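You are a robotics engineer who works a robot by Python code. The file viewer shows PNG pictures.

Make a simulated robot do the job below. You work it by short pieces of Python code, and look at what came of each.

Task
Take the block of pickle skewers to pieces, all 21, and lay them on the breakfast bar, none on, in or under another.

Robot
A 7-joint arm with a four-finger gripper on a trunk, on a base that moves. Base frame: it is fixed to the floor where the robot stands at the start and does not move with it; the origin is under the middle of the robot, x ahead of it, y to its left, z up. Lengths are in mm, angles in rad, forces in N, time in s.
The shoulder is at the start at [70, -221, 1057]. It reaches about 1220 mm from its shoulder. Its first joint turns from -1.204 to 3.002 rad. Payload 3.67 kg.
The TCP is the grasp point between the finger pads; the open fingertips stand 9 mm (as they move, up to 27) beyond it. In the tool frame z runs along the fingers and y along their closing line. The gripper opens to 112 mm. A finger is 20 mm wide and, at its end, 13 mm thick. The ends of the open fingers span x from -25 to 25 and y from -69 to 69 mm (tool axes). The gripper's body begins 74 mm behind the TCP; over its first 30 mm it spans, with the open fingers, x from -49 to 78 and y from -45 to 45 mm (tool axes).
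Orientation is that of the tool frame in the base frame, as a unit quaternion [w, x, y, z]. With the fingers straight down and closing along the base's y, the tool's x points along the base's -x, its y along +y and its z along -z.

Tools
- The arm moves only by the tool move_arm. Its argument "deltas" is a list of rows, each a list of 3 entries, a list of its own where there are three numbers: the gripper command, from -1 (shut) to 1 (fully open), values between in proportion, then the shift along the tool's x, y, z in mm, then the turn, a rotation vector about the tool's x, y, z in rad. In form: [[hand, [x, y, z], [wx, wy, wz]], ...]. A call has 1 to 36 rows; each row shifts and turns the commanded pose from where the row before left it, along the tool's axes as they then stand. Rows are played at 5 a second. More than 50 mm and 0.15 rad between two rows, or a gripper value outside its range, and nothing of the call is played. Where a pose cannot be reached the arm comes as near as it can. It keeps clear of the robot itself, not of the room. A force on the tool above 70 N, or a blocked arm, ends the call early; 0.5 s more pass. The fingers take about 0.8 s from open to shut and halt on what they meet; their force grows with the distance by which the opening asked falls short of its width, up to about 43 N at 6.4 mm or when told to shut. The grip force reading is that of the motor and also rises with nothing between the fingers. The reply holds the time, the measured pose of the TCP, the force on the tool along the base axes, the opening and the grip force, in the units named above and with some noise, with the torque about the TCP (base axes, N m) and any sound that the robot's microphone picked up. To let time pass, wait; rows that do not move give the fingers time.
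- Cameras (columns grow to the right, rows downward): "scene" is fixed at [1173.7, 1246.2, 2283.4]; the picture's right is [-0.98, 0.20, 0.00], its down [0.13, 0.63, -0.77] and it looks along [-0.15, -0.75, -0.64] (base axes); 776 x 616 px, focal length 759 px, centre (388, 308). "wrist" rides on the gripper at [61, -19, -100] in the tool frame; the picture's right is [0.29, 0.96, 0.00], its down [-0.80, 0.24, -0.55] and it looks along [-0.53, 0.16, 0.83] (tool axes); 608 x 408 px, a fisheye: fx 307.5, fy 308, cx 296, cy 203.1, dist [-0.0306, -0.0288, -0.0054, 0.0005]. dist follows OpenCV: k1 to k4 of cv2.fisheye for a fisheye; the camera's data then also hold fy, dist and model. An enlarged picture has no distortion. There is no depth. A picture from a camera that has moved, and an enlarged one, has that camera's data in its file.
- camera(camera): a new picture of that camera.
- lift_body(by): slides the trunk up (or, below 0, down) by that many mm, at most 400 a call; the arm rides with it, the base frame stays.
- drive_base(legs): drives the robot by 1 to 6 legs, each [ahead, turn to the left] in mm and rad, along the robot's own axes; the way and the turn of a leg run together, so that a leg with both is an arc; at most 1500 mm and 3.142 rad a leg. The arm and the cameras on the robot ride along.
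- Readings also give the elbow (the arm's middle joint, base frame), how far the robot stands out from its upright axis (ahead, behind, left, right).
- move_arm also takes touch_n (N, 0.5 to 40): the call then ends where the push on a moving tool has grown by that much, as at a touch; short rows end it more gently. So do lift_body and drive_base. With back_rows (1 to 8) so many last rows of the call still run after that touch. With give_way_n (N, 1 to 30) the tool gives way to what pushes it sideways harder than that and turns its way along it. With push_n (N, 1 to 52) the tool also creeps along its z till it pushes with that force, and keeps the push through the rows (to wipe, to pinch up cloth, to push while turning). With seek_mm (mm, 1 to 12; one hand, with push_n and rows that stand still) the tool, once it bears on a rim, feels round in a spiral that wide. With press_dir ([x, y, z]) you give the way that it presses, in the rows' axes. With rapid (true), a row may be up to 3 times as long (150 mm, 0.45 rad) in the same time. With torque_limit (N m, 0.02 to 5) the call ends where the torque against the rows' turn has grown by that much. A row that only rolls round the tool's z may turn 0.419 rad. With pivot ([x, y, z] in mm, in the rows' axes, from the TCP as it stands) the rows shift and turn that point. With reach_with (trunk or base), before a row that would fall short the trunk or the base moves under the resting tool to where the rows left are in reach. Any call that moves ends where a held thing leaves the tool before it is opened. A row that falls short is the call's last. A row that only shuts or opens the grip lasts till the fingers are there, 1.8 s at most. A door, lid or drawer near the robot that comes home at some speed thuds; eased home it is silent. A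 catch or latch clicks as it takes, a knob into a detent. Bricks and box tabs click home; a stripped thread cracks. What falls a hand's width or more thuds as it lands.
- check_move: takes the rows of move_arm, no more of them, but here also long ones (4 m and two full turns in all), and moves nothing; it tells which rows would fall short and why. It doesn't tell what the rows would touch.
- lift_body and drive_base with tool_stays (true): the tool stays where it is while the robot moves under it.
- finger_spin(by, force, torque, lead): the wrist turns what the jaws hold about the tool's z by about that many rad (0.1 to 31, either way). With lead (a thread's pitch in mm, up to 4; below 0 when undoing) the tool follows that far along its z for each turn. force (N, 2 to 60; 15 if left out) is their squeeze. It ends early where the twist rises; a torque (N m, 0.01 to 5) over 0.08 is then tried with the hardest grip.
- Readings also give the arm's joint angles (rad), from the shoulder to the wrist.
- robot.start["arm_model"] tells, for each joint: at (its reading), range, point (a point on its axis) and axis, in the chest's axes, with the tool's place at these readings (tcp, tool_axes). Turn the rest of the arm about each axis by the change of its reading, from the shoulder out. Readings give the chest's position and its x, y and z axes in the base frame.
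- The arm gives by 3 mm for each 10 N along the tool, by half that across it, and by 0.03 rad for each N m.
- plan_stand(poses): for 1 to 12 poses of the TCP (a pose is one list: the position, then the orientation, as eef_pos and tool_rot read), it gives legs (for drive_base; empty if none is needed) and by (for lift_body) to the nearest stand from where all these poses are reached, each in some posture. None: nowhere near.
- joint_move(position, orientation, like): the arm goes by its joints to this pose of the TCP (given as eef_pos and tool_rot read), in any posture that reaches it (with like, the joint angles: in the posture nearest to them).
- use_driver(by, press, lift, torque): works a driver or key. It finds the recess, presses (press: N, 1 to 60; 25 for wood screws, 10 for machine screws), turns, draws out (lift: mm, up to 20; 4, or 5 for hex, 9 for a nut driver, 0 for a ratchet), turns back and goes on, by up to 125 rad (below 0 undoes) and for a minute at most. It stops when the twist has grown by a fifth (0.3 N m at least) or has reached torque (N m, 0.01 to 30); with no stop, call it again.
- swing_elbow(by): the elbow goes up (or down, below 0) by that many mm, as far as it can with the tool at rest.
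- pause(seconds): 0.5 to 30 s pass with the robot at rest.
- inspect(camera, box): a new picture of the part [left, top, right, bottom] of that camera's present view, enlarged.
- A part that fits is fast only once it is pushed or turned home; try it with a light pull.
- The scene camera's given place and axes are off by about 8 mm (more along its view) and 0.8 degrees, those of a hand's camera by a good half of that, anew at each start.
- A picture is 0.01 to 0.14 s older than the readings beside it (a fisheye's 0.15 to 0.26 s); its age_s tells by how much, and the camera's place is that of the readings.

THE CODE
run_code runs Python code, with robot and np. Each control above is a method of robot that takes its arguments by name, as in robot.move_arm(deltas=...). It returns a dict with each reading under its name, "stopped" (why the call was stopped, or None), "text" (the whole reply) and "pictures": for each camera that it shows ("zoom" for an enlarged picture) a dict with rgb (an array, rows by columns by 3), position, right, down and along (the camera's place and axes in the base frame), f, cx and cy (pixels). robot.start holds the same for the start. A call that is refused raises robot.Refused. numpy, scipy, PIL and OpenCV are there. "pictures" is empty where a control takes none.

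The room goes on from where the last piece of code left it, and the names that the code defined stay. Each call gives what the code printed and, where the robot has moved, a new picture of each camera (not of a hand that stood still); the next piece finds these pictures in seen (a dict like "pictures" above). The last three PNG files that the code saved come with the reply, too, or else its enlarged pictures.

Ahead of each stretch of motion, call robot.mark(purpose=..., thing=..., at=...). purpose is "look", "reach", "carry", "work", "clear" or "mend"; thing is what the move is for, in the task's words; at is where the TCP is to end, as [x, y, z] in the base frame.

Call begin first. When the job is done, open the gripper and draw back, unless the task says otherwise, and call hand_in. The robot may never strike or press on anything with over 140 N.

Request:
begin()

```text
The code runs in /workdir/runs/start0.
time_s: 0.0
eef_pos: [544.4, 345.7, 1273.2]
tool_rot: [0.0, 0.001, 1.0, 0.0]
contact_force: [0.8, -0.3, -0.5]
wrist_torque: [0.01, 0.02, 0.0]
grip_width: 112.2
finger_force: 0.1
joint angles: [2.183, -0.143, 1.752, 1.232, 2.131, 1.824, -1.635]
elbow: [480.8, -108.5, 1353.9]
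trunk travel left (down, up): [-505.0, 335.0]
robot x, y, heading: [-3.2, -1.7, -0.002]
stands out: [601.0, 280.0, 424.0, 300.0]
chest position: [0.5, -1.1, 1056.5]
chest axes: [[1.0, 0.0, -0.0002], [0.0, 1.0, 0.0], [0.0002, 0.0, 1.0]]
at 0 s; pictures: scene, wrist
```

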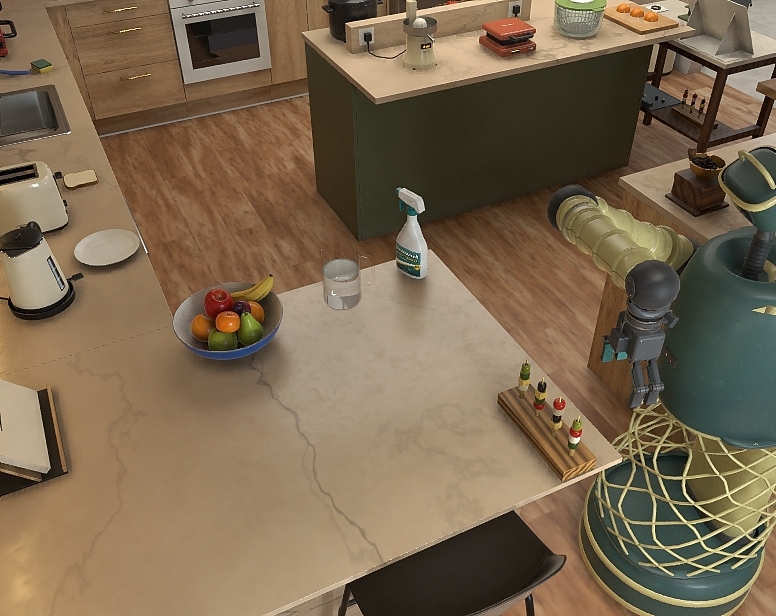

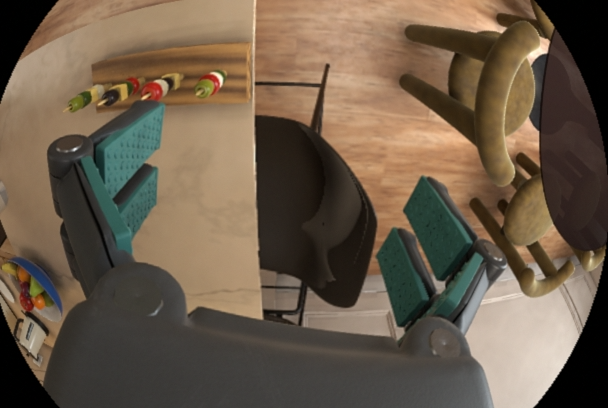

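```python
print(robot.start.keys())
print(robot.start['arm_model'])
r=robot.inspect(camera='scene', box=[485,345,615,490])
z=r['pictures']['zoom']
print({k:v for k,v in z.items() if k!='rgb'}, z['rgb'].shape)
r2=robot.inspect(camera='wrist', box=[50,30,270,130])
z2=r2['pictures']['zoom']
print({k:v for k,v in z2.items() if k!='rgb'}, z2['rgb'].shape)
print({k:v for k,v in robot.start['pictures']['wrist'].items() if k!='rgb'})
print({k:v for k,v in robot.start['pictures']['scene'].items() if k!='rgb'})
from PIL import Image
Image.fromarray(z['rgb']).save('a.png');Image.fromarray(z2['rgb']).save('b.png')
```

```text
dict_keys(['stopped', 'text', 'time_s', 'eef_pos', 'tool_rot', 'contact_force', 'wrist_torque', 'grip_width', 'finger_force', 'joint angles', 'elbow', 'trunk travel left (down, up)', 'robot x, y, heading', 'stands out', 'chest position', 'chest axes', 'pictures', 'arm_model'])
{'at': [2.18323, -0.14382, 1.75179, 1.23185, 2.13087, 1.82457, -1.63485], 'range': [[-1.15192, 2.96706], [-0.40143, 2.56563], [-2.56563, 2.56563], [0.03491, 2.51327], [-2.86234, 2.86234], [-2.00713, 2.00713], [-3.00197, 3.00197]], 'point': [[69.8, -136.1, 0.1], [69.8, -221.5, 0.1], [196.1, -199.1, 88.9], [482.8, -111.3, 298.5], [523.1, 30.1, 355.9], [543.5, 345.4, 438.0], [543.6, 345.4, 383.0]], 'axis': [[0.0, -1.0, 0.0], [0.5751, 0.0, -0.8181], [0.8097, 0.1434, 0.5691], [-0.5446, -0.1781, 0.8196], [0.0628, 0.9658, 0.2516], [-0.9979, 0.065, -0.0006], [0.0007, 0.0004, -1.0]], 'slides': [False, False, False, False, False, False, False], 'tcp': [543.7, 345.5, 216.5], 'tool_axes': [[-1.0, 0.001, -0.0007], [0.001, 1.0, 0.0004], [0.0007, 0.0004, -1.0]]}
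{'position': array([1173.7, 1246.2, 2283.4]), 'right': array([-0.98  ,  0.1988,  0.    ]), 'down': array([ 0.1272,  0.6269, -0.7687]), 'along': array([-0.1528, -0.7533, -0.6397]), 'f': 3225.8, 'cx': -300.2, 'cy': -157.2, 'age_s': 0.078} (616, 776, 3)
{'position': array([ 482. ,  326. , 1371.8]), 'right': array([-2.872e-01,  9.579e-01,  1.000e-04]), 'down': array([0.7977, 0.239 , 0.5538]), 'along': array([ 0.5304,  0.1592, -0.8327]), 'f': 442.6, 'cx': 646.1, 'cy': 584.6, 'age_s': 0.22} (608, 608, 3)
{'position': array([ 482. ,  326. , 1371.8]), 'right': array([-2.872e-01,  9.579e-01,  1.000e-04]), 'down': array([0.7977, 0.239 , 0.5538]), 'along': array([ 0.5304,  0.1592, -0.8327]), 'f': 307.5, 'cx': 296.0, 'cy': 203.1, 'fy': 308.0, 'dist': array([-0.0306, -0.0288, -0.0054,  0.0005]), 'model': 'fisheye', 'age_s': 0.22}
{'position': array([1173.7, 1246.2, 2283.4]), 'right': array([-0.98  ,  0.1988,  0.    ]), 'down': array([ 0.1272,  0.6269, -0.7687]), 'along': array([-0.1528, -0.7533, -0.6397]), 'f': 759.3, 'cx': 388.0, 'cy': 308.0, 'age_s': 0.078}
at 0 s; pictures: a.png, b.png
```

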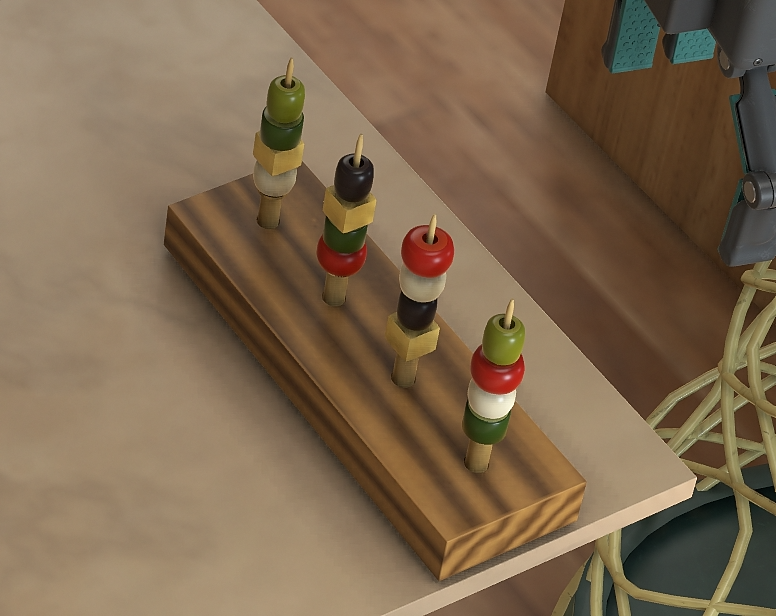

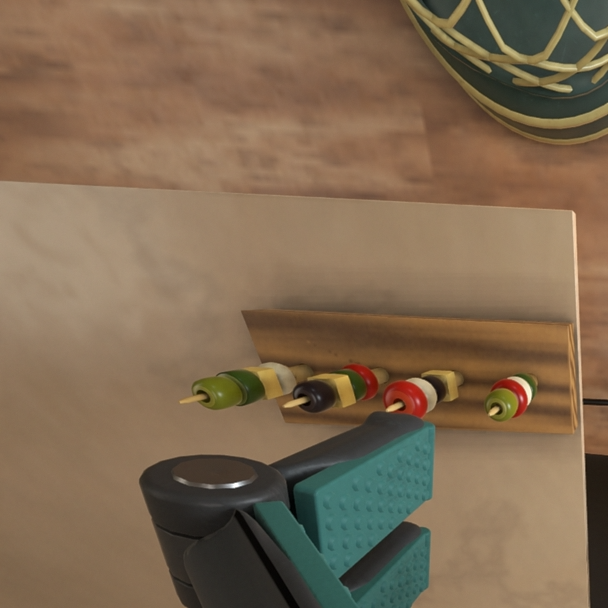

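```python
from PIL import Image
import cv2
def zoom(cam, box, name=None):
    z=robot.inspect(camera=cam, box=[int(b) for b in box])['pictures']['zoom']
    if name: Image.fromarray(z['rgb']).save(name)
    return z
Z0=z; W0=z2
Za=zoom('scene',[505,352,565,428],'a.png')
Zb=zoom('scene',[535,390,600,465],'b.png')
Wc=zoom('wrist',[130,55,240,115],'c.png')
for q in (Za,Zb,Wc): print(q['f'],q['cx'],q['cy'],q['rgb'].shape)
```

```text
6154.4 -803.5 -356.6 (616, 776, 3)
6236.5 -1086.3 -673.5 (616, 776, 3)
1228.3 841.7 862.4 (608, 608, 3)
at 0 s; pictures: a.png, b.png, c.png
```

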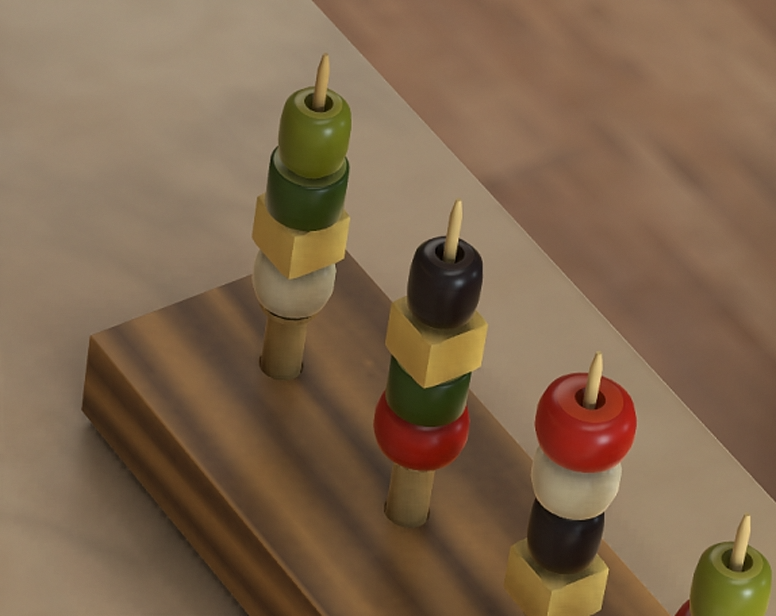

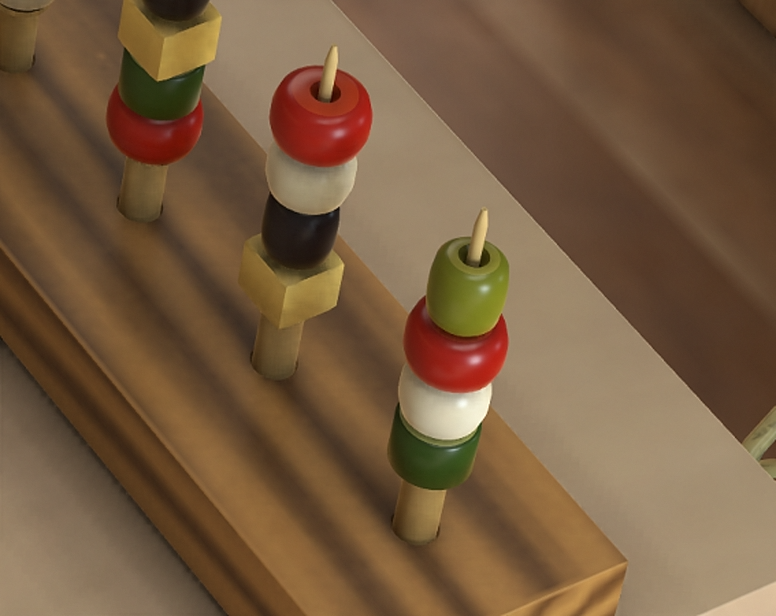

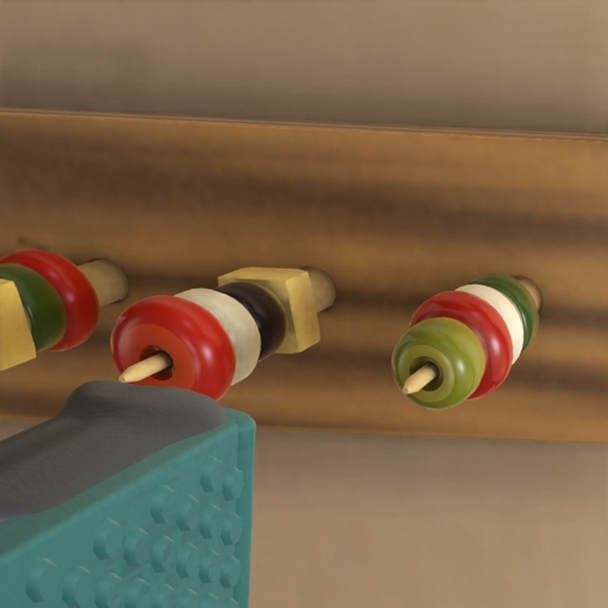

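```python
np.set_printoptions(precision=1,suppress=True,linewidth=150)
def ray(p,u,v):
    x=(u-p['cx'])/p['f']; y=(v-p['cy'])/p.get('fy',p['f'])
    if p.get('model')=='fisheye':
        td=np.hypot(x,y); t=td; k=p['dist']
        for _ in range(30):
            t=t-(t*(1+k[0]*t**2+k[1]*t**4+k[2]*t**6+k[3]*t**8)-td)/(1+3*k[0]*t**2+5*k[1]*t**4+7*k[2]*t**6+9*k[3]*t**8)
        d=np.array([x/td*np.sin(t),y/td*np.sin(t),np.cos(t)])
    else: d=np.array([x,y,1.])
    d=d[0]*p['right']+d[1]*p['down']+d[2]*p['along']
    return np.array(p['position'],float), d/np.linalg.norm(d)
def proj(p,X):
    d=np.array(X,float)-p['position']; c=np.array([d@p['right'],d@p['down'],d@p['along']])
    if p.get('model')=='fisheye':
        r=np.hypot(c[0],c[1]); t=np.arctan2(r,c[2]);k=p['dist']
        td=t*(1+k[0]*t**2+k[1]*t**4+k[2]*t**6+k[3]*t**8)
        return np.array([p['cx']+p['f']*td*c[0]/r,p['cy']+p['fy']*td*c[1]/r])
    return np.array([p['cx']+p['f']*c[0]/c[2],p['cy']+p.get('fy',p['f'])*c[1]/c[2]])
def tri(*obs):
    A=np.zeros((3,3));b=np.zeros(3);rs=[]
    for p,uv in obs:
        o,d=ray(p,*uv);M=np.eye(3)-np.outer(d,d);A+=M;b+=M@o;rs.append((o,M))
    X=np.linalg.solve(A,b)
    return X,[round(float(np.linalg.norm(M@(X-o))),1) for o,M in rs]
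def onz(p,uv,z):
    o,d=ray(p,*uv); return o+d*(z-o[2])/d[2]
pairs={'t1':((291,58),(180,403)),'t2':((361,134),(284,406)),'t3':((434,214),(386,410)),'t4':((512,299),(489,415)),
'b--':((303,163),(242,310)),'b-+':((586,482),(571,322)),'b++':((443,543),(573,432)),'b+-':((168,207),(284,423)),'bar':((696,477),(574,210))}
for k,(a,b) in pairs.items(): print(k,*tri((Z0,a),(W0,b)))
```

```text
t1 [ 614.6   78.9 1091.9] [2.3, 2.3]
t2 [ 598.1  138.8 1091.3] [3.5, 3.5]
t3 [ 582.3  197.7 1090. ] [5.1, 5.1]
t4 [ 566.5  257.7 1088.1] [6.5, 6.5]
b-- [580.9  40.3 972.2] [6.3, 6.3]
b-+ [514.5 279.5 958.6] [7.2, 7.2]
b++ [599.8 298.6 955.5] [7.5, 7.5]
b+- [664.8  54.2 966.9] [5.6, 5.6]
bar [441.4 263.6 925.4] [9.2, 9.2]
at 0 s; pictures: none, as the robot has not moved
```

```python
Zg=zoom('scene',[590,300,700,420],'a.png')
Zt=zoom('scene',[250,240,640,570],'b.png')
w=robot.camera(camera='wrist')['pictures']['wrist']; Wf0=w
Image.fromarray(w['rgb']).resize((1824,1224),Image.LANCZOS).save('c.png')
```

```text
at 0 s; pictures: a.png, b.png, c.png
```

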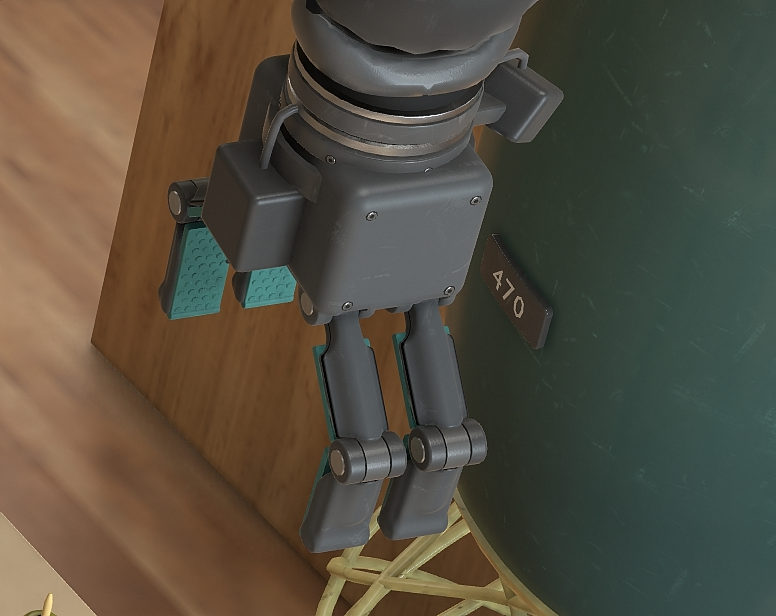

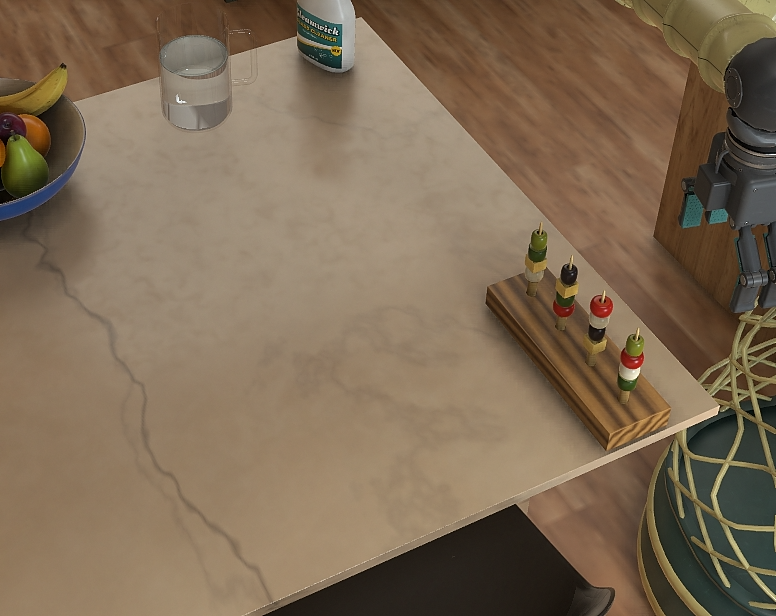

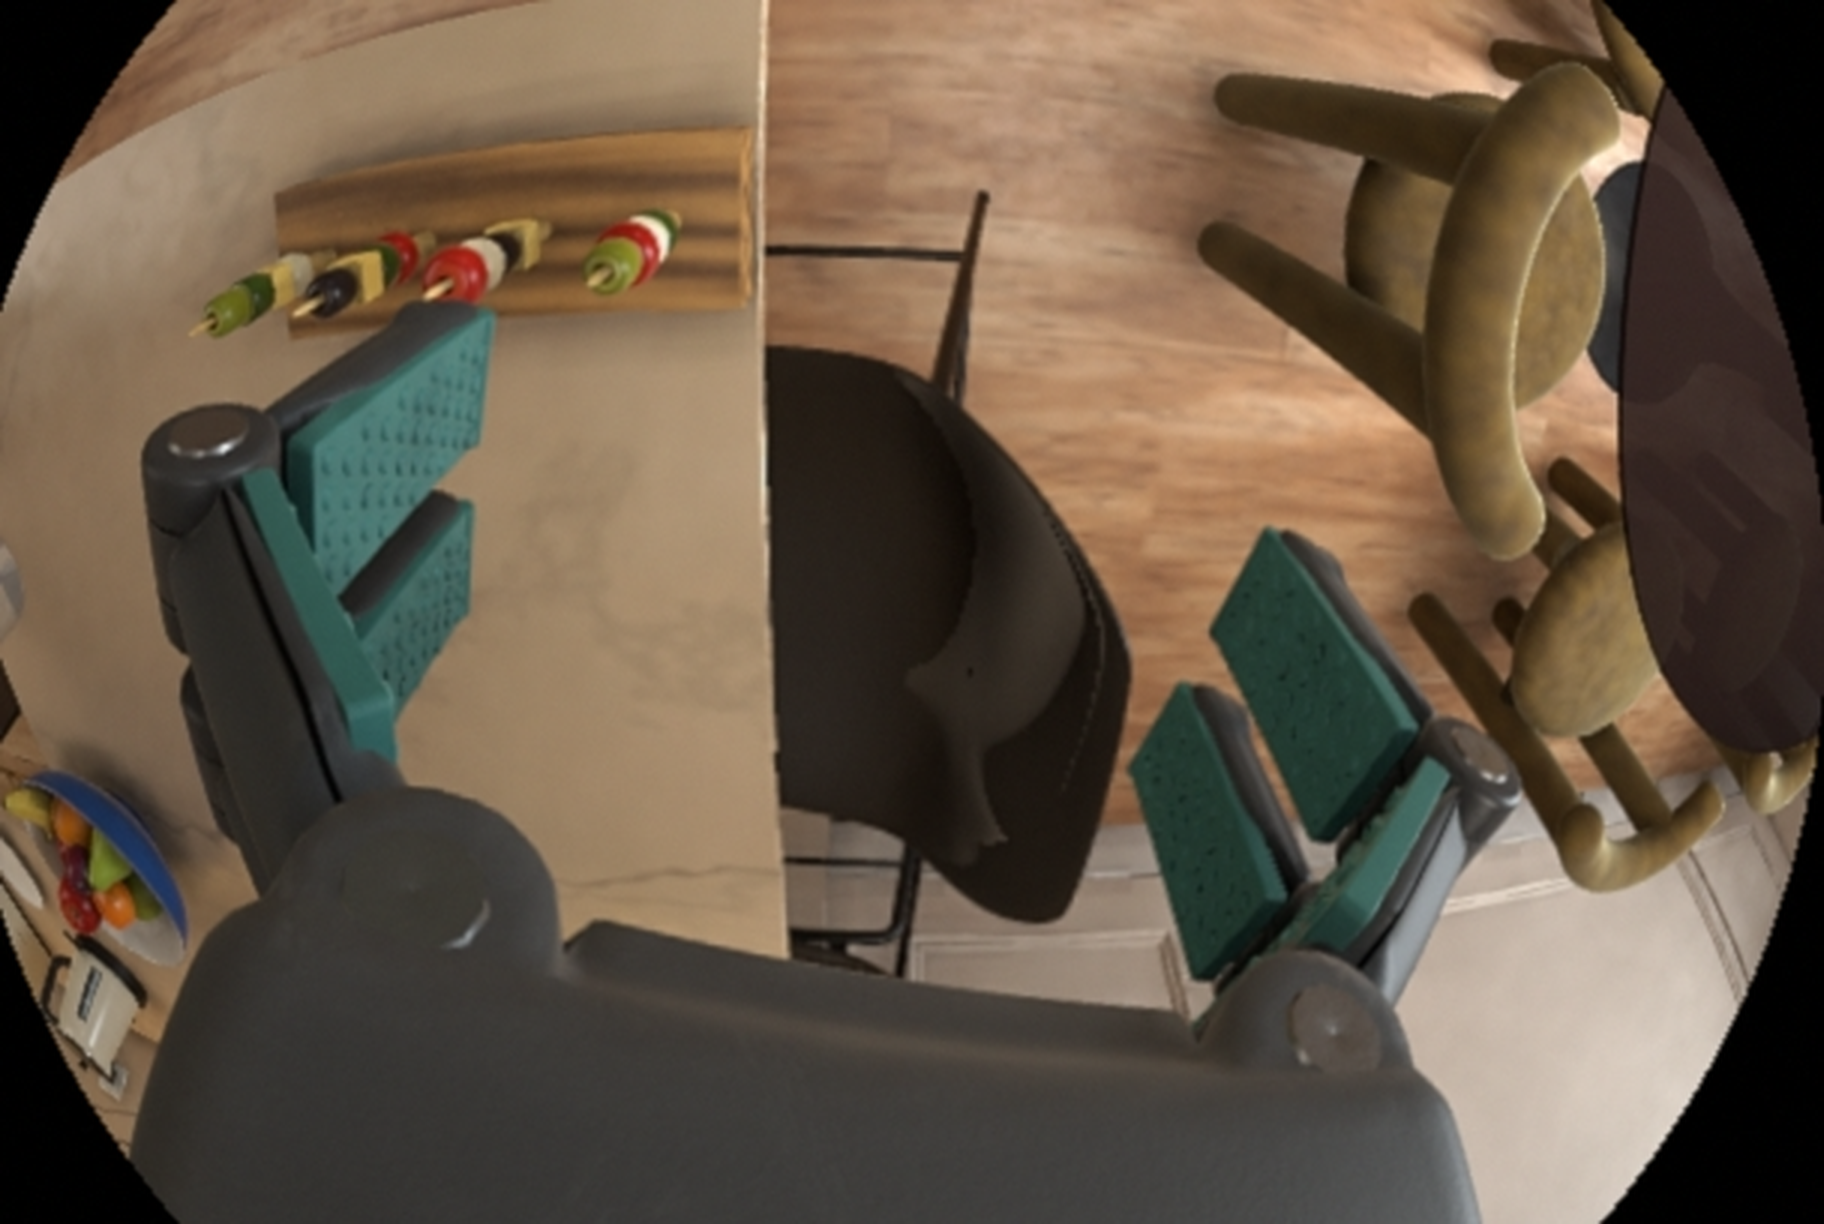

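```python
from scipy.spatial.transform import Rotation as Rot
from scipy.optimize import least_squares
def Rq(q): return Rot.from_quat([q[1],q[2],q[3],q[0]]).as_matrix()
r=robot.camera(camera='wrist'); print(r.keys()); print(r['text'])
WL=zoom('wrist',[110,85,210,215],'a.png')
WR=zoom('wrist',[360,165,460,275],'b.png')
Wb=zoom('wrist',[55,50,160,125],'c.png')
for q in (WL,WR,Wb): print({k:v for k,v in q.items() if k!='rgb'},q['rgb'].shape)
R0=Rq(robot.start['tool_rot']);p0=np.array(robot.start['eef_pos'])
for x in (25,5,-5,-25):
    print(x,proj(WL,p0+R0@[x,-56,9]),proj(WR,p0+R0@[x,56,9]),proj(Zg,p0+R0@[x,-56,9]))
print(repr(robot.start['tool_rot']), repr(robot.start['eef_pos']))
```

```text
dict_keys(['stopped', 'text', 'taken', 'pictures'])
taken
{'position': array([ 482. ,  326. , 1371.8]), 'right': array([-0.3,  1. ,  0. ]), 'down': array([0.8, 0.2, 0.6]), 'along': array([ 0.5,  0.2, -0.8]), 'f': 1147.9, 'cx': 907.8, 'cy': 555.8, 'age_s': 0.22} (608, 608, 3)
{'position': array([ 482. ,  326. , 1371.8]), 'right': array([-0.3,  1. ,  0. ]), 'down': array([0.8, 0.2, 0.6]), 'along': array([ 0.5,  0.2, -0.8]), 'f': 1486.5, 'cx': -310.0, 'cy': 208.0, 'age_s': 0.22} (608, 608, 3)
{'position': array([ 482. ,  326. , 1371.8]), 'right': array([-0.3,  1. ,  0. ]), 'down': array([0.8, 0.2, 0.6]), 'along': array([ 0.5,  0.2, -0.8]), 'f': 765.3, 'cx': 983.8, 'cy': 723.7, 'age_s': 0.22} (608, 608, 3)
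25 [404.3 129.1] [445.5  66.6] [263.  307.5]
5 [392.9 329. ] [319.8 257.3] [213.5 314.7]
-5 [388.  415.6] [264.3 341.6] [188.6 318.3]
-25 [379.3 567.7] [165.1 492.1] [138.8 325.6]
[0.0, 0.001, 1.0, 0.0] [544.4, 345.7, 1273.2]
at 0 s; pictures: a.png, b.png, c.png
```

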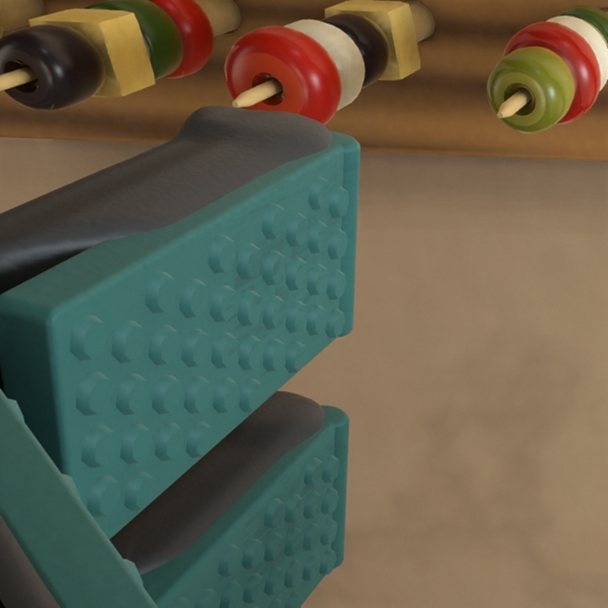

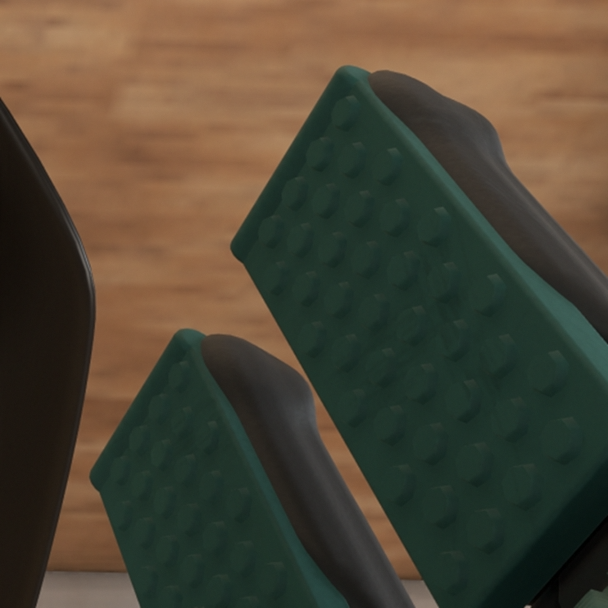

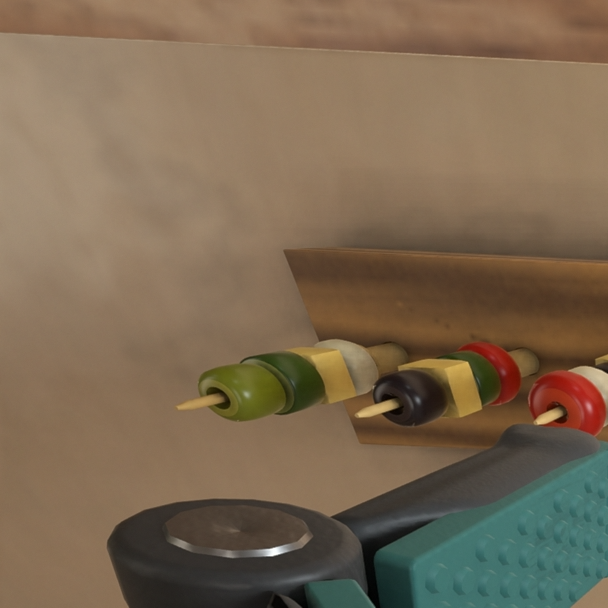

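```python
def corr(p,c):
    B=np.array([p['right'],p['down'],p['along']]).T
    u,s,vt=np.linalg.svd(B);B=u@vt
    q=dict(p); q['position']=np.array(p['position'])+B@c[:3]
    B2=B@Rot.from_rotvec(c[3:6]).as_matrix()
    q['right'],q['down'],q['along']=B2.T
    return q
def is_scene(p): return p['position'][2]>2200
OBS=[] # (pic, name or fixed xyz, uv, sigma_mm)
for k,(a,b) in pairs.items(): OBS+= [(Z0,k,a,0.7),(W0,k,b,1.2)]
for x,a,b,c in zip((25,5,-5,-25),((360,137),(353,334),(349,409),(344,564)),((341,63),(229,248),(180,328),(88,480)),((293,301),(243,308),(220,313),(168,320))):
    OBS+=[(WL,p0+R0@[x,-56.1,9],a,0.6),(WR,p0+R0@[x,56.1,9],b,0.6),(Zg,p0+R0@[x,-56.1,9],c,1.0)]
OBS+=[(Za,'t1',(325,54),.4),(Za,'t2',(459,200),.4),(Za,'t3',(599,352),.4),(Za,'t4',(747,516),.4),
      (Wc,'t3',(120,379),.5),(Wc,'t4',(405,391),.5),(Wb,'t1',(177,408),.5),(Wb,'t2',(356,416),.5)]
OBS=[o for o in OBS if not (o[0] is Z0 and isinstance(o[1],str) and o[1]=='b--')]
def bundle(extra=None,verbose=True):
    names=sorted({o[1] for o in OBS if isinstance(o[1],str)})
    x0=np.concatenate([np.zeros(12)]+[PTS.get(n,np.array([600,150,1000.])) for n in names])
    def res(x,full=False):
        P={n:x[12+3*i:15+3*i] for i,n in enumerate(names)}
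        r=[x[:3]/4.5,x[3:6]/0.008,x[6:9]/np.array([8,8,14]),x[9:12]/0.014];e=[]
        for p,n,uv,s in OBS:
            q=corr(p,x[6:12] if is_scene(p) else x[:6]);o,d=ray(q,*uv)
            X=P[n] if isinstance(n,str) else n
            v=(X-o)-d*((X-o)@d); r.append(v/s); e.append(np.linalg.norm(v))
        r.append(np.array([P['t%d'%i][2]-P['t4'][2] for i in (1,2,3)])/0.3)
        r.append(np.array([P[k][2]-P['b++'][2] for k in ('b--','b-+','b+-')])/0.3)
        if extra: r.append(extra(P))
        if full: return P,e
        return np.concatenate(r)
    s=least_squares(res,x0,x_scale=np.array([1,1,1,.002,.002,.002]*2+[1]*(len(x0)-12)))
    P,e=res(s.x,True); PTS.update(P)
    global CW,CS
    CW,CS=s.x[:6],s.x[6:12]
    sd=np.sqrt(np.diag(np.linalg.inv(s.jac.T@s.jac)))
    if verbose:
        print('wrist',CW[:3],np.degrees(CW[3:]).round(2).tolist(),'scene',CS[:3],np.degrees(CS[3:]).round(2).tolist())
        for i,n in enumerate(names): print(n,P[n],sd[12+3*i:15+3*i])
        print(np.array(e))
PTS={}
def C(p): return corr(p,CS if is_scene(p) else CW)
bundle()
```

```text
wrist [ 5.1  0.2 -4.7] [-0.18, 0.48, 0.04] scene [-2.   3.4 -0.6] [0.09, -0.33, 0.11]
b++ [606.1 300.2 950.2] [1.7 1.7 3.8]
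b+- [672.3  44.8 950.2] [2.1 3.9 3.8]
b-+ [518.9 278.7 950.2] [1.7 1.7 3.8]
b-- [587.1  23.2 950.2] [2.1 4.3 3.8]
bar [444.8 263.6 918.7] [2.1 2.2 5. ]
t1 [ 621.    67.2 1077.1] [1.4 2.9 2.2]
t2 [ 604.5  129.8 1077.2] [1.2 2.3 2.2]
t3 [ 588.   192.2 1077.2] [1.1 1.7 2.2]
t4 [ 571.7  255.3 1077.1] [1.  1.2 2.2]
[0.3 0.5 0.2 0.4 0.2 0.2 0.3 0.4 0.  0.8 2.1 0.5 1.3 0.5 1.8 0.1 0.2 0.3 0.3 0.4 0.3 0.1 0.6 0.6 0.1 0.4 0.3 0.5 0.3 0.2 0.2 0.2 0.4 0.3 0.4 0.5 0.3]
at 0 s; pictures: none, as the robot has not moved
```

```python
from scipy.spatial.transform import Slerp
bv=PTS['t4']-PTS['t1'];bv[2]=0;bv/=np.linalg.norm(bv); av=np.array([bv[1],-bv[0],0]); ZV=np.array([0,0,1.])
print(av.round(3).tolist(),np.degrees(np.arctan2(av[1],av[0])))
Rdown=np.array([bv,np.cross(-ZV,bv),-ZV]).T
def Rtool(yaw=0,pitch=0): # yaw about base z (deg), pitch about tool y (deg; + swings fingers toward tool x)
    return Rot.from_euler('z',yaw,degrees=True).as_matrix()@Rdown@Rot.from_euler('y',pitch,degrees=True).as_matrix()
def quat(R):
    q=Rot.from_matrix(R).as_quat(); return [q[3],q[0],q[1],q[2]]
def G(w): return float(np.clip(w/56-1,-1,1))
ST={'p':p0.copy(),'R':R0.copy(),'g':1.0,'r':robot.start}
def to_rows(poses,p=None,R=None):
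    p=ST['p'] if p is None else p; R=ST['R'] if R is None else R; rows=[]
    for q,Q,g in poses:
        rows.append([float(g),(R.T@(np.array(q)-p)).tolist(),Rot.from_matrix(R.T@Q).as_rotvec().tolist()]);p=np.array(q,float);R=Q
    return rows
def slerp(R1,R2,t): return R1@Rot.from_rotvec(Rot.from_matrix(R1.T@R2).as_rotvec()*t).as_matrix()
def line(p1,R1,p2,R2,g,v=45,w=0.14,n=None):
    n=n or int(max(1,np.ceil(np.linalg.norm(p2-p1)/v),np.ceil(Rot.from_matrix(R1.T@R2).magnitude()/w)))
    return [(p1+(p2-p1)*i/n,slerp(R1,R2,i/n),g) for i in range(1,n+1)]
def AB(a,b,z): 
    q=O+a*av+b*bv; q[2]=z; return q
O=PTS['t4'].copy()
def chk(poses):
    r=robot.check_move(deltas=to_rows(poses)); print(r['text'])
chk([(AB(0,0,1130),Rdown,0),(AB(0,0,1000),Rdown,0),(AB(0,0,1130),Rdown,0),(AB(310,-60,1100),Rdown,0),(AB(310,-60,950),Rdown,0),(AB(110,-280,950),Rdown,0)])
for yaw in (0,-30,-60,-90):
    print(yaw)
    chk([(AB(0,0,1130),Rdown,0),(AB(110,-280,950),Rdown,0),(AB(0,-250,1030),Rtool(yaw,90),0),(AB(0,-20,1030),Rtool(yaw,90),0),(AB(0,-20,1100),Rtool(yaw,90),0),(AB(100,-400,950),Rtool(yaw,0),0)])
```

```text
[0.967, 0.253, 0.0] 14.682849114886125
every row is in reach
0
every row is in reach
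-30
every row is in reach
-60
every row is in reach
-90
every row is in reach
at 0 s; pictures: scene, wrist
```

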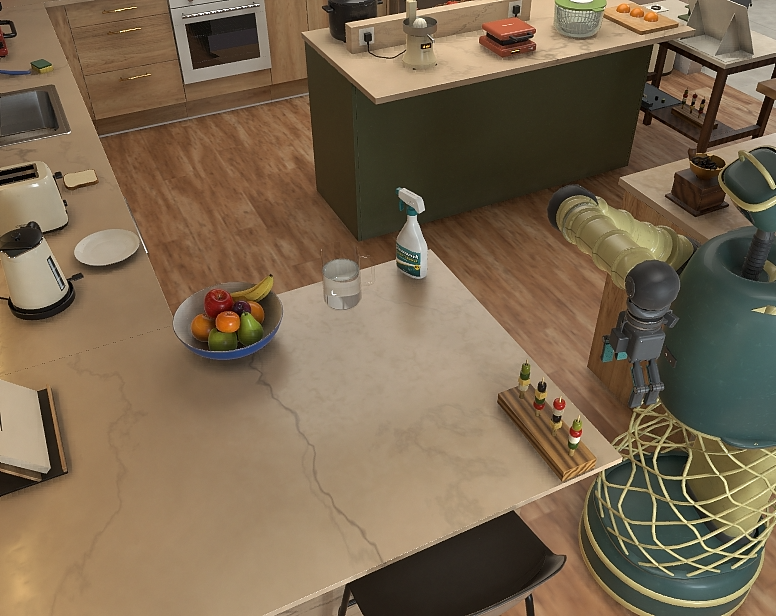

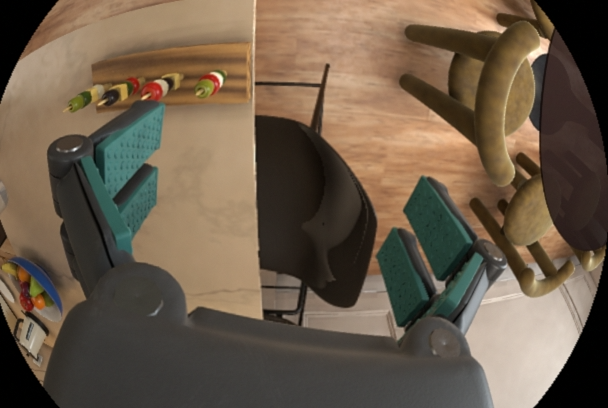

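```python
def go(poses,quiet=False,**kw):
    r=robot.move_arm(deltas=to_rows(poses),**kw)
    ST['r']=r; ST['g']=poses[-1][2]
    pm=np.array(r['eef_pos']);Rm=Rq(r['tool_rot'])
    err=pm-poses[-1][0]; er=Rot.from_matrix(Rm@poses[-1][1].T).as_rotvec()
    if r['stopped']: ST['p'],ST['R']=pm,Rm
    else: ST['p'],ST['R']=np.array(poses[-1][0],float),poses[-1][1]
    if not quiet: print('t',r['time_s'],'pos',pm,'err',err,'mrad',er*1000,'F',r['contact_force'],'w',r['grip_width'],'ff',r['finger_force'],'stop',r['stopped'],[ (k,r[k]) for k in r if 'sound' in k or 'heard' in k])
    return r
tgt=AB(0,0,1125)
robot.mark(purpose='reach',thing='green olive on the first skewer',at=AB(0,0,1068).tolist())
r=go(line(ST['p'],ST['R'],tgt,Rdown,G(44)))
print(r['text'])
```

```text
t 2.5 pos [ 571.6  254.2 1124.4] err [-0.1 -1.1 -0.6] mrad [ 0.4 -2.8 -2.5] F [0.5, 0.3, -0.4] w 43.9 ff 0.2 stop None []
time_s: 2.5
eef_pos: [571.6, 254.2, 1124.4]
tool_rot: [0.001, 0.612, 0.791, 0.001]
contact_force: [0.5, 0.3, -0.4]
wrist_torque: [0.04, 0.01, 0.01]
grip_width: 43.9
finger_force: 0.2
joint angles: [2.244, 0.063, 1.405, 1.604, 2.243, 1.459, -0.38]
elbow: [479.6, -218.2, 1377.7]
joints allow a turn about the tool's z of: [3.84, -2.793]
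trunk travel left (down, up): [-505.0, 335.0]
robot x, y, heading: [-3.2, -1.7, -0.002]
stands out: [619.0, 280.0, 334.0, 301.0]
chest position: [0.5, -1.1, 1056.3]
chest axes: [[1.0, 0.0001, -0.0002], [-0.0001, 1.0, 0.0], [0.0002, 0.0, 1.0]]
at 2 s; pictures: scene, wrist
```

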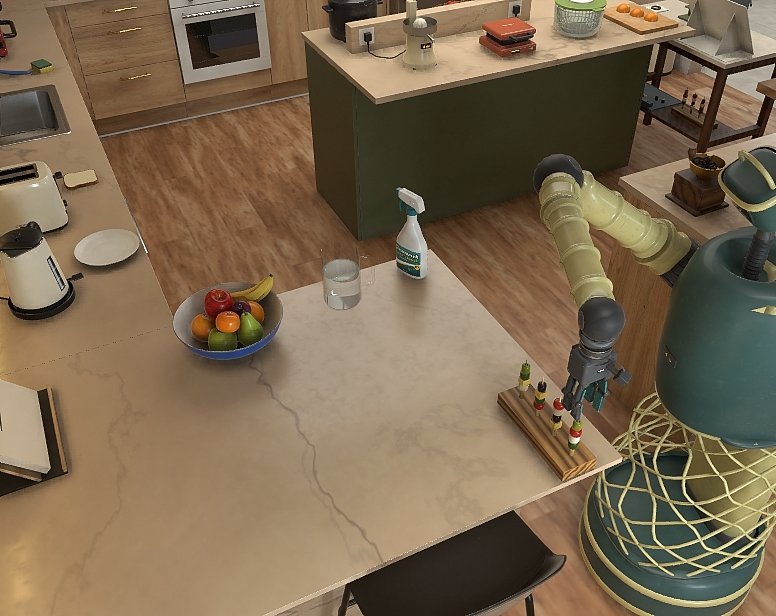

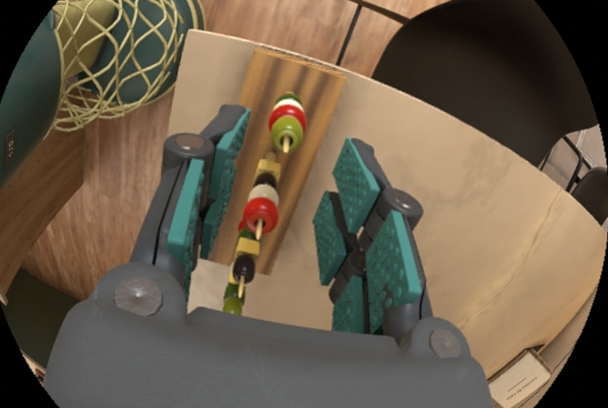

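```python
W1=zoom('wrist',[215,35,365,185],'a.png')
W2=zoom('wrist',[190,150,350,310],'b.png')
Z1=zoom('scene',[535,360,645,465],'c.png')
p1=np.array(r['eef_pos']);R1=Rq(r['tool_rot'])
for n in ('t4','t3','t2','b-+','b++','b+-'): print(n,proj(C(W1),PTS[n]),proj(C(W2),PTS[n]))
print(W1['position'],seen['wrist']['position'])
```

```text
t4 [309.4 482.5] [387.6   5.5]
t3 [210.9 792.8] [286.8 322.9]
t2 [ 144.4 1008.2] [218.8 543.2]
b-+ [168.5  63.5] [ 243.4 -423.1]
b++ [528.8 191.5] [ 611.9 -292.1]
b+- [254.5 916.8] [331.4 449.7]
[ 535.6  308.2 1223.8] [ 535.6  308.2 1223.8]
at 2 s; pictures: a.png, b.png, c.png
```

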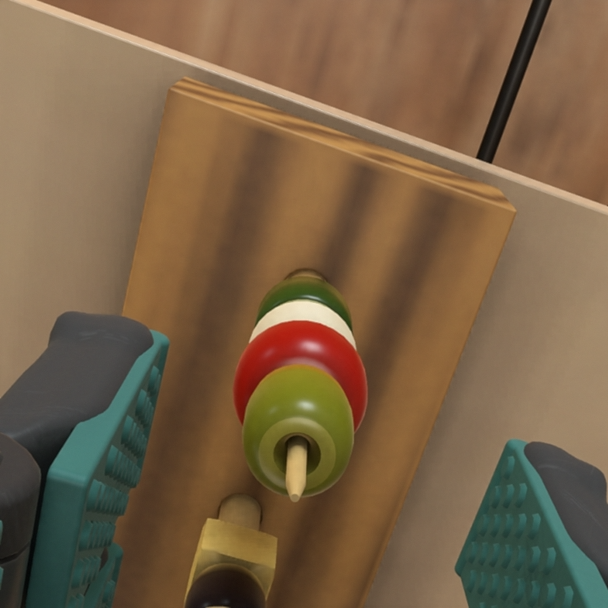

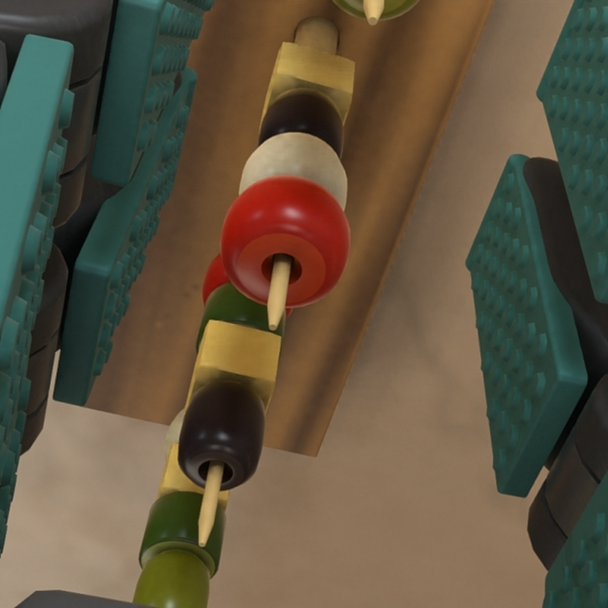

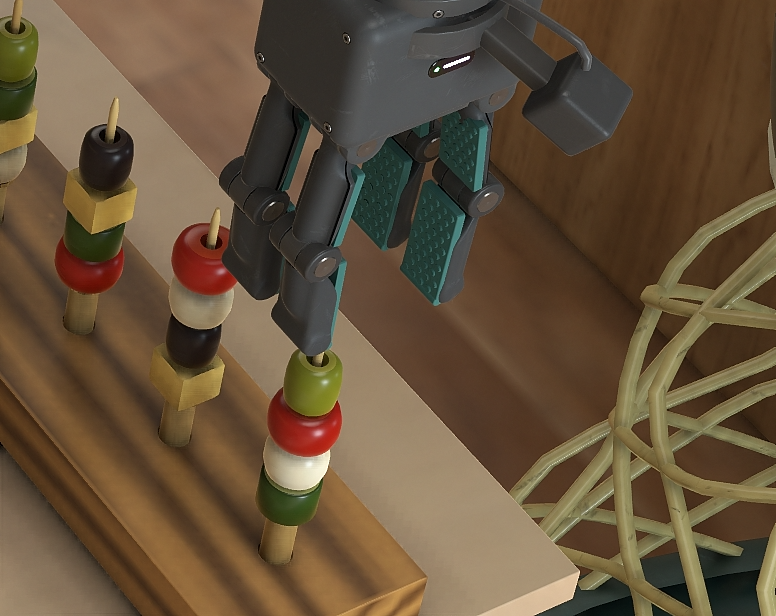

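```python
OBS+=[(W1,'t4',(295,499),.4),(W2,'t3',(273,328),.4),(W2,'t2',(202,546),.5),(W1,'b-+',(169,90),.6),(W1,'b++',(517,211),.6),(W2,'b+-',(319,456),.8),
(W1,'u-+',(186,76),.7),(W1,'u++',(499,190),.7),(Z0,'u++',(440,581),.7),(Z0,'u-+',(580,519),.7),(seen['wrist'],'bar',(188,29),1.0),
(W1,'pA',(169,337),.5),(Z1,'pA',(435,306),.7),(W1,'pB',(509,438),.5),(W1,'pC',(454,570),.5),(W2,'pD',(509,154),.5),(W2,'pE',(465,264),.5),(W2,'pF',(197,72),.5),(Z1,'pF',(384,250),.7),(Z1,'pG',(401,268),.7)]
padxy={'pA':(25,-22),'pB':(25,22),'pC':(5,22),'pD':(-5,22),'pE':(-25,22),'pF':(-5,-22),'pG':(5,-22)}
for k,v in padxy.items(): PTS[k]=p1+R1@[*v,25]
def extra(P):
    L={k:R1.T@(P[k]-p1) for k in padxy}; out=[]
    for k,v in padxy.items(): out+= [(L[k][0]-v[0])/.2,(L[k][1]-v[1])/.2,(L[k][2]-L['pA'][2])/.2]
    out+=[(P['u++'][2]-P['bar'][2])/.3,(P['u-+'][2]-P['bar'][2])/.3]+list((P['u++']-P['b++'])[:2]/.3)+list((P['u-+']-P['b-+'])[:2]/.3)
    return np.array(out)
bundle(extra)
print('tip z',R1.T@(PTS['pA']-p1))
zb=PTS['b++'][2]
for p,uv in ((Za,(281,364)),(Za,(407,511)),(Zb,(140,207)),(Zb,(274,364)),(Zb,(416,528))): print(onz(C(p),uv,zb))
```

```text
wrist [ 8.4  1.1 -5.3] [0.18, -0.39, 0.06] scene [ -8.7   5.8 -21.1] [0.42, -0.28, 0.74]
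b++ [607.  295.2 942.2] [0.5 0.6 1.7]
b+- [671.6  31.9 942.2] [0.9 1.7 1.7]
b-+ [519.1 274.2 942.3] [0.5 0.5 1.7]
b-- [585.9  10.2 942.2] [1.5 2.2 1.7]
bar [443.5 260.  912. ] [0.9 0.8 1.8]
pA [ 544.   272.9 1100.4] [0.2 0.2 0.6]
pB [ 586.6  283.9 1100.5] [0.2 0.2 0.6]
pC [ 591.6  264.5 1100.5] [0.2 0.2 0.6]
pD [ 594.1  254.8 1100.5] [0.2 0.2 0.6]
pE [ 599.1  235.5 1100.5] [0.2 0.2 0.6]
pF [ 551.4  243.8 1100.4] [0.2 0.2 0.6]
pG [ 549.   253.5 1100.4] [0.2 0.2 0.6]
t1 [ 620.5   58.4 1073.3] [0.8 1.3 1. ]
t2 [ 603.9  122.7 1073.2] [0.5 1.  1. ]
t3 [ 587.9  186.9 1073.2] [0.4 0.7 1. ]
t4 [ 572.2  251.5 1073.2] [0.3 0.5 1. ]
u++ [606.8 295.3 911.9] [0.5 0.6 1.8]
u-+ [519.  274.3 912.1] [0.5 0.5 1.9]
[0.1 0.8 0.3 0.5 0.5 0.1 0.3 0.6 0.  1.1 3.4 1.3 1.6 0.5 3.4 1.4 1.8 1.2 1.  0.4 0.8 1.  0.8 1.  1.1 0.2 0.7 0.9 1.1 0.2 0.2 0.  0.4 0.3 0.5 0.2 0.8
 0.6 0.3 1.1 0.5 0.2 1.4 0.9 0.4 1.  1.1 1.6 0.7 0.8 0.5 0.6 0.8 0.7 0.8 1.  1. ]
tip z [ 25.  -22.1  24. ]
[618.9  55.3 942.2]
[602.9 120.  942.2]
[603.2 120.5 942.2]
[587.3 185.1 942.2]
[570.9 249.3 942.2]
at 2 s; pictures: none, as the robot has not moved
```

```python
def crops(items,name,h=20,s=5,cols=6):
    ts=[]
    for p,n,uv,_ in items:
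        im=cv2.copyMakeBorder(p['rgb'],h,h,h,h,cv2.BORDER_CONSTANT)
        u,v=int(round(uv[0])),int(round(uv[1]))
        t=cv2.resize(im[v:v+2*h,u:u+2*h],None,fx=s,fy=s,interpolation=cv2.INTER_CUBIC).copy()
        cv2.drawMarker(t,(h*s,h*s),(0,0,255),cv2.MARKER_CROSS,12,1)
        cv2.putText(t,n if isinstance(n,str) else 'pad',(3,14),0,.5,(255,255,255),1)
        ts.append(t)
    while len(ts)%cols: ts.append(ts[0]*0)
    Image.fromarray(np.vstack([np.hstack(ts[i:i+cols]) for i in range(0,len(ts),cols)])).save(name)
crops(OBS[:30],'a.png');crops(OBS[30:],'b.png')
```

```text
at 2 s; pictures: a.png, b.png
```

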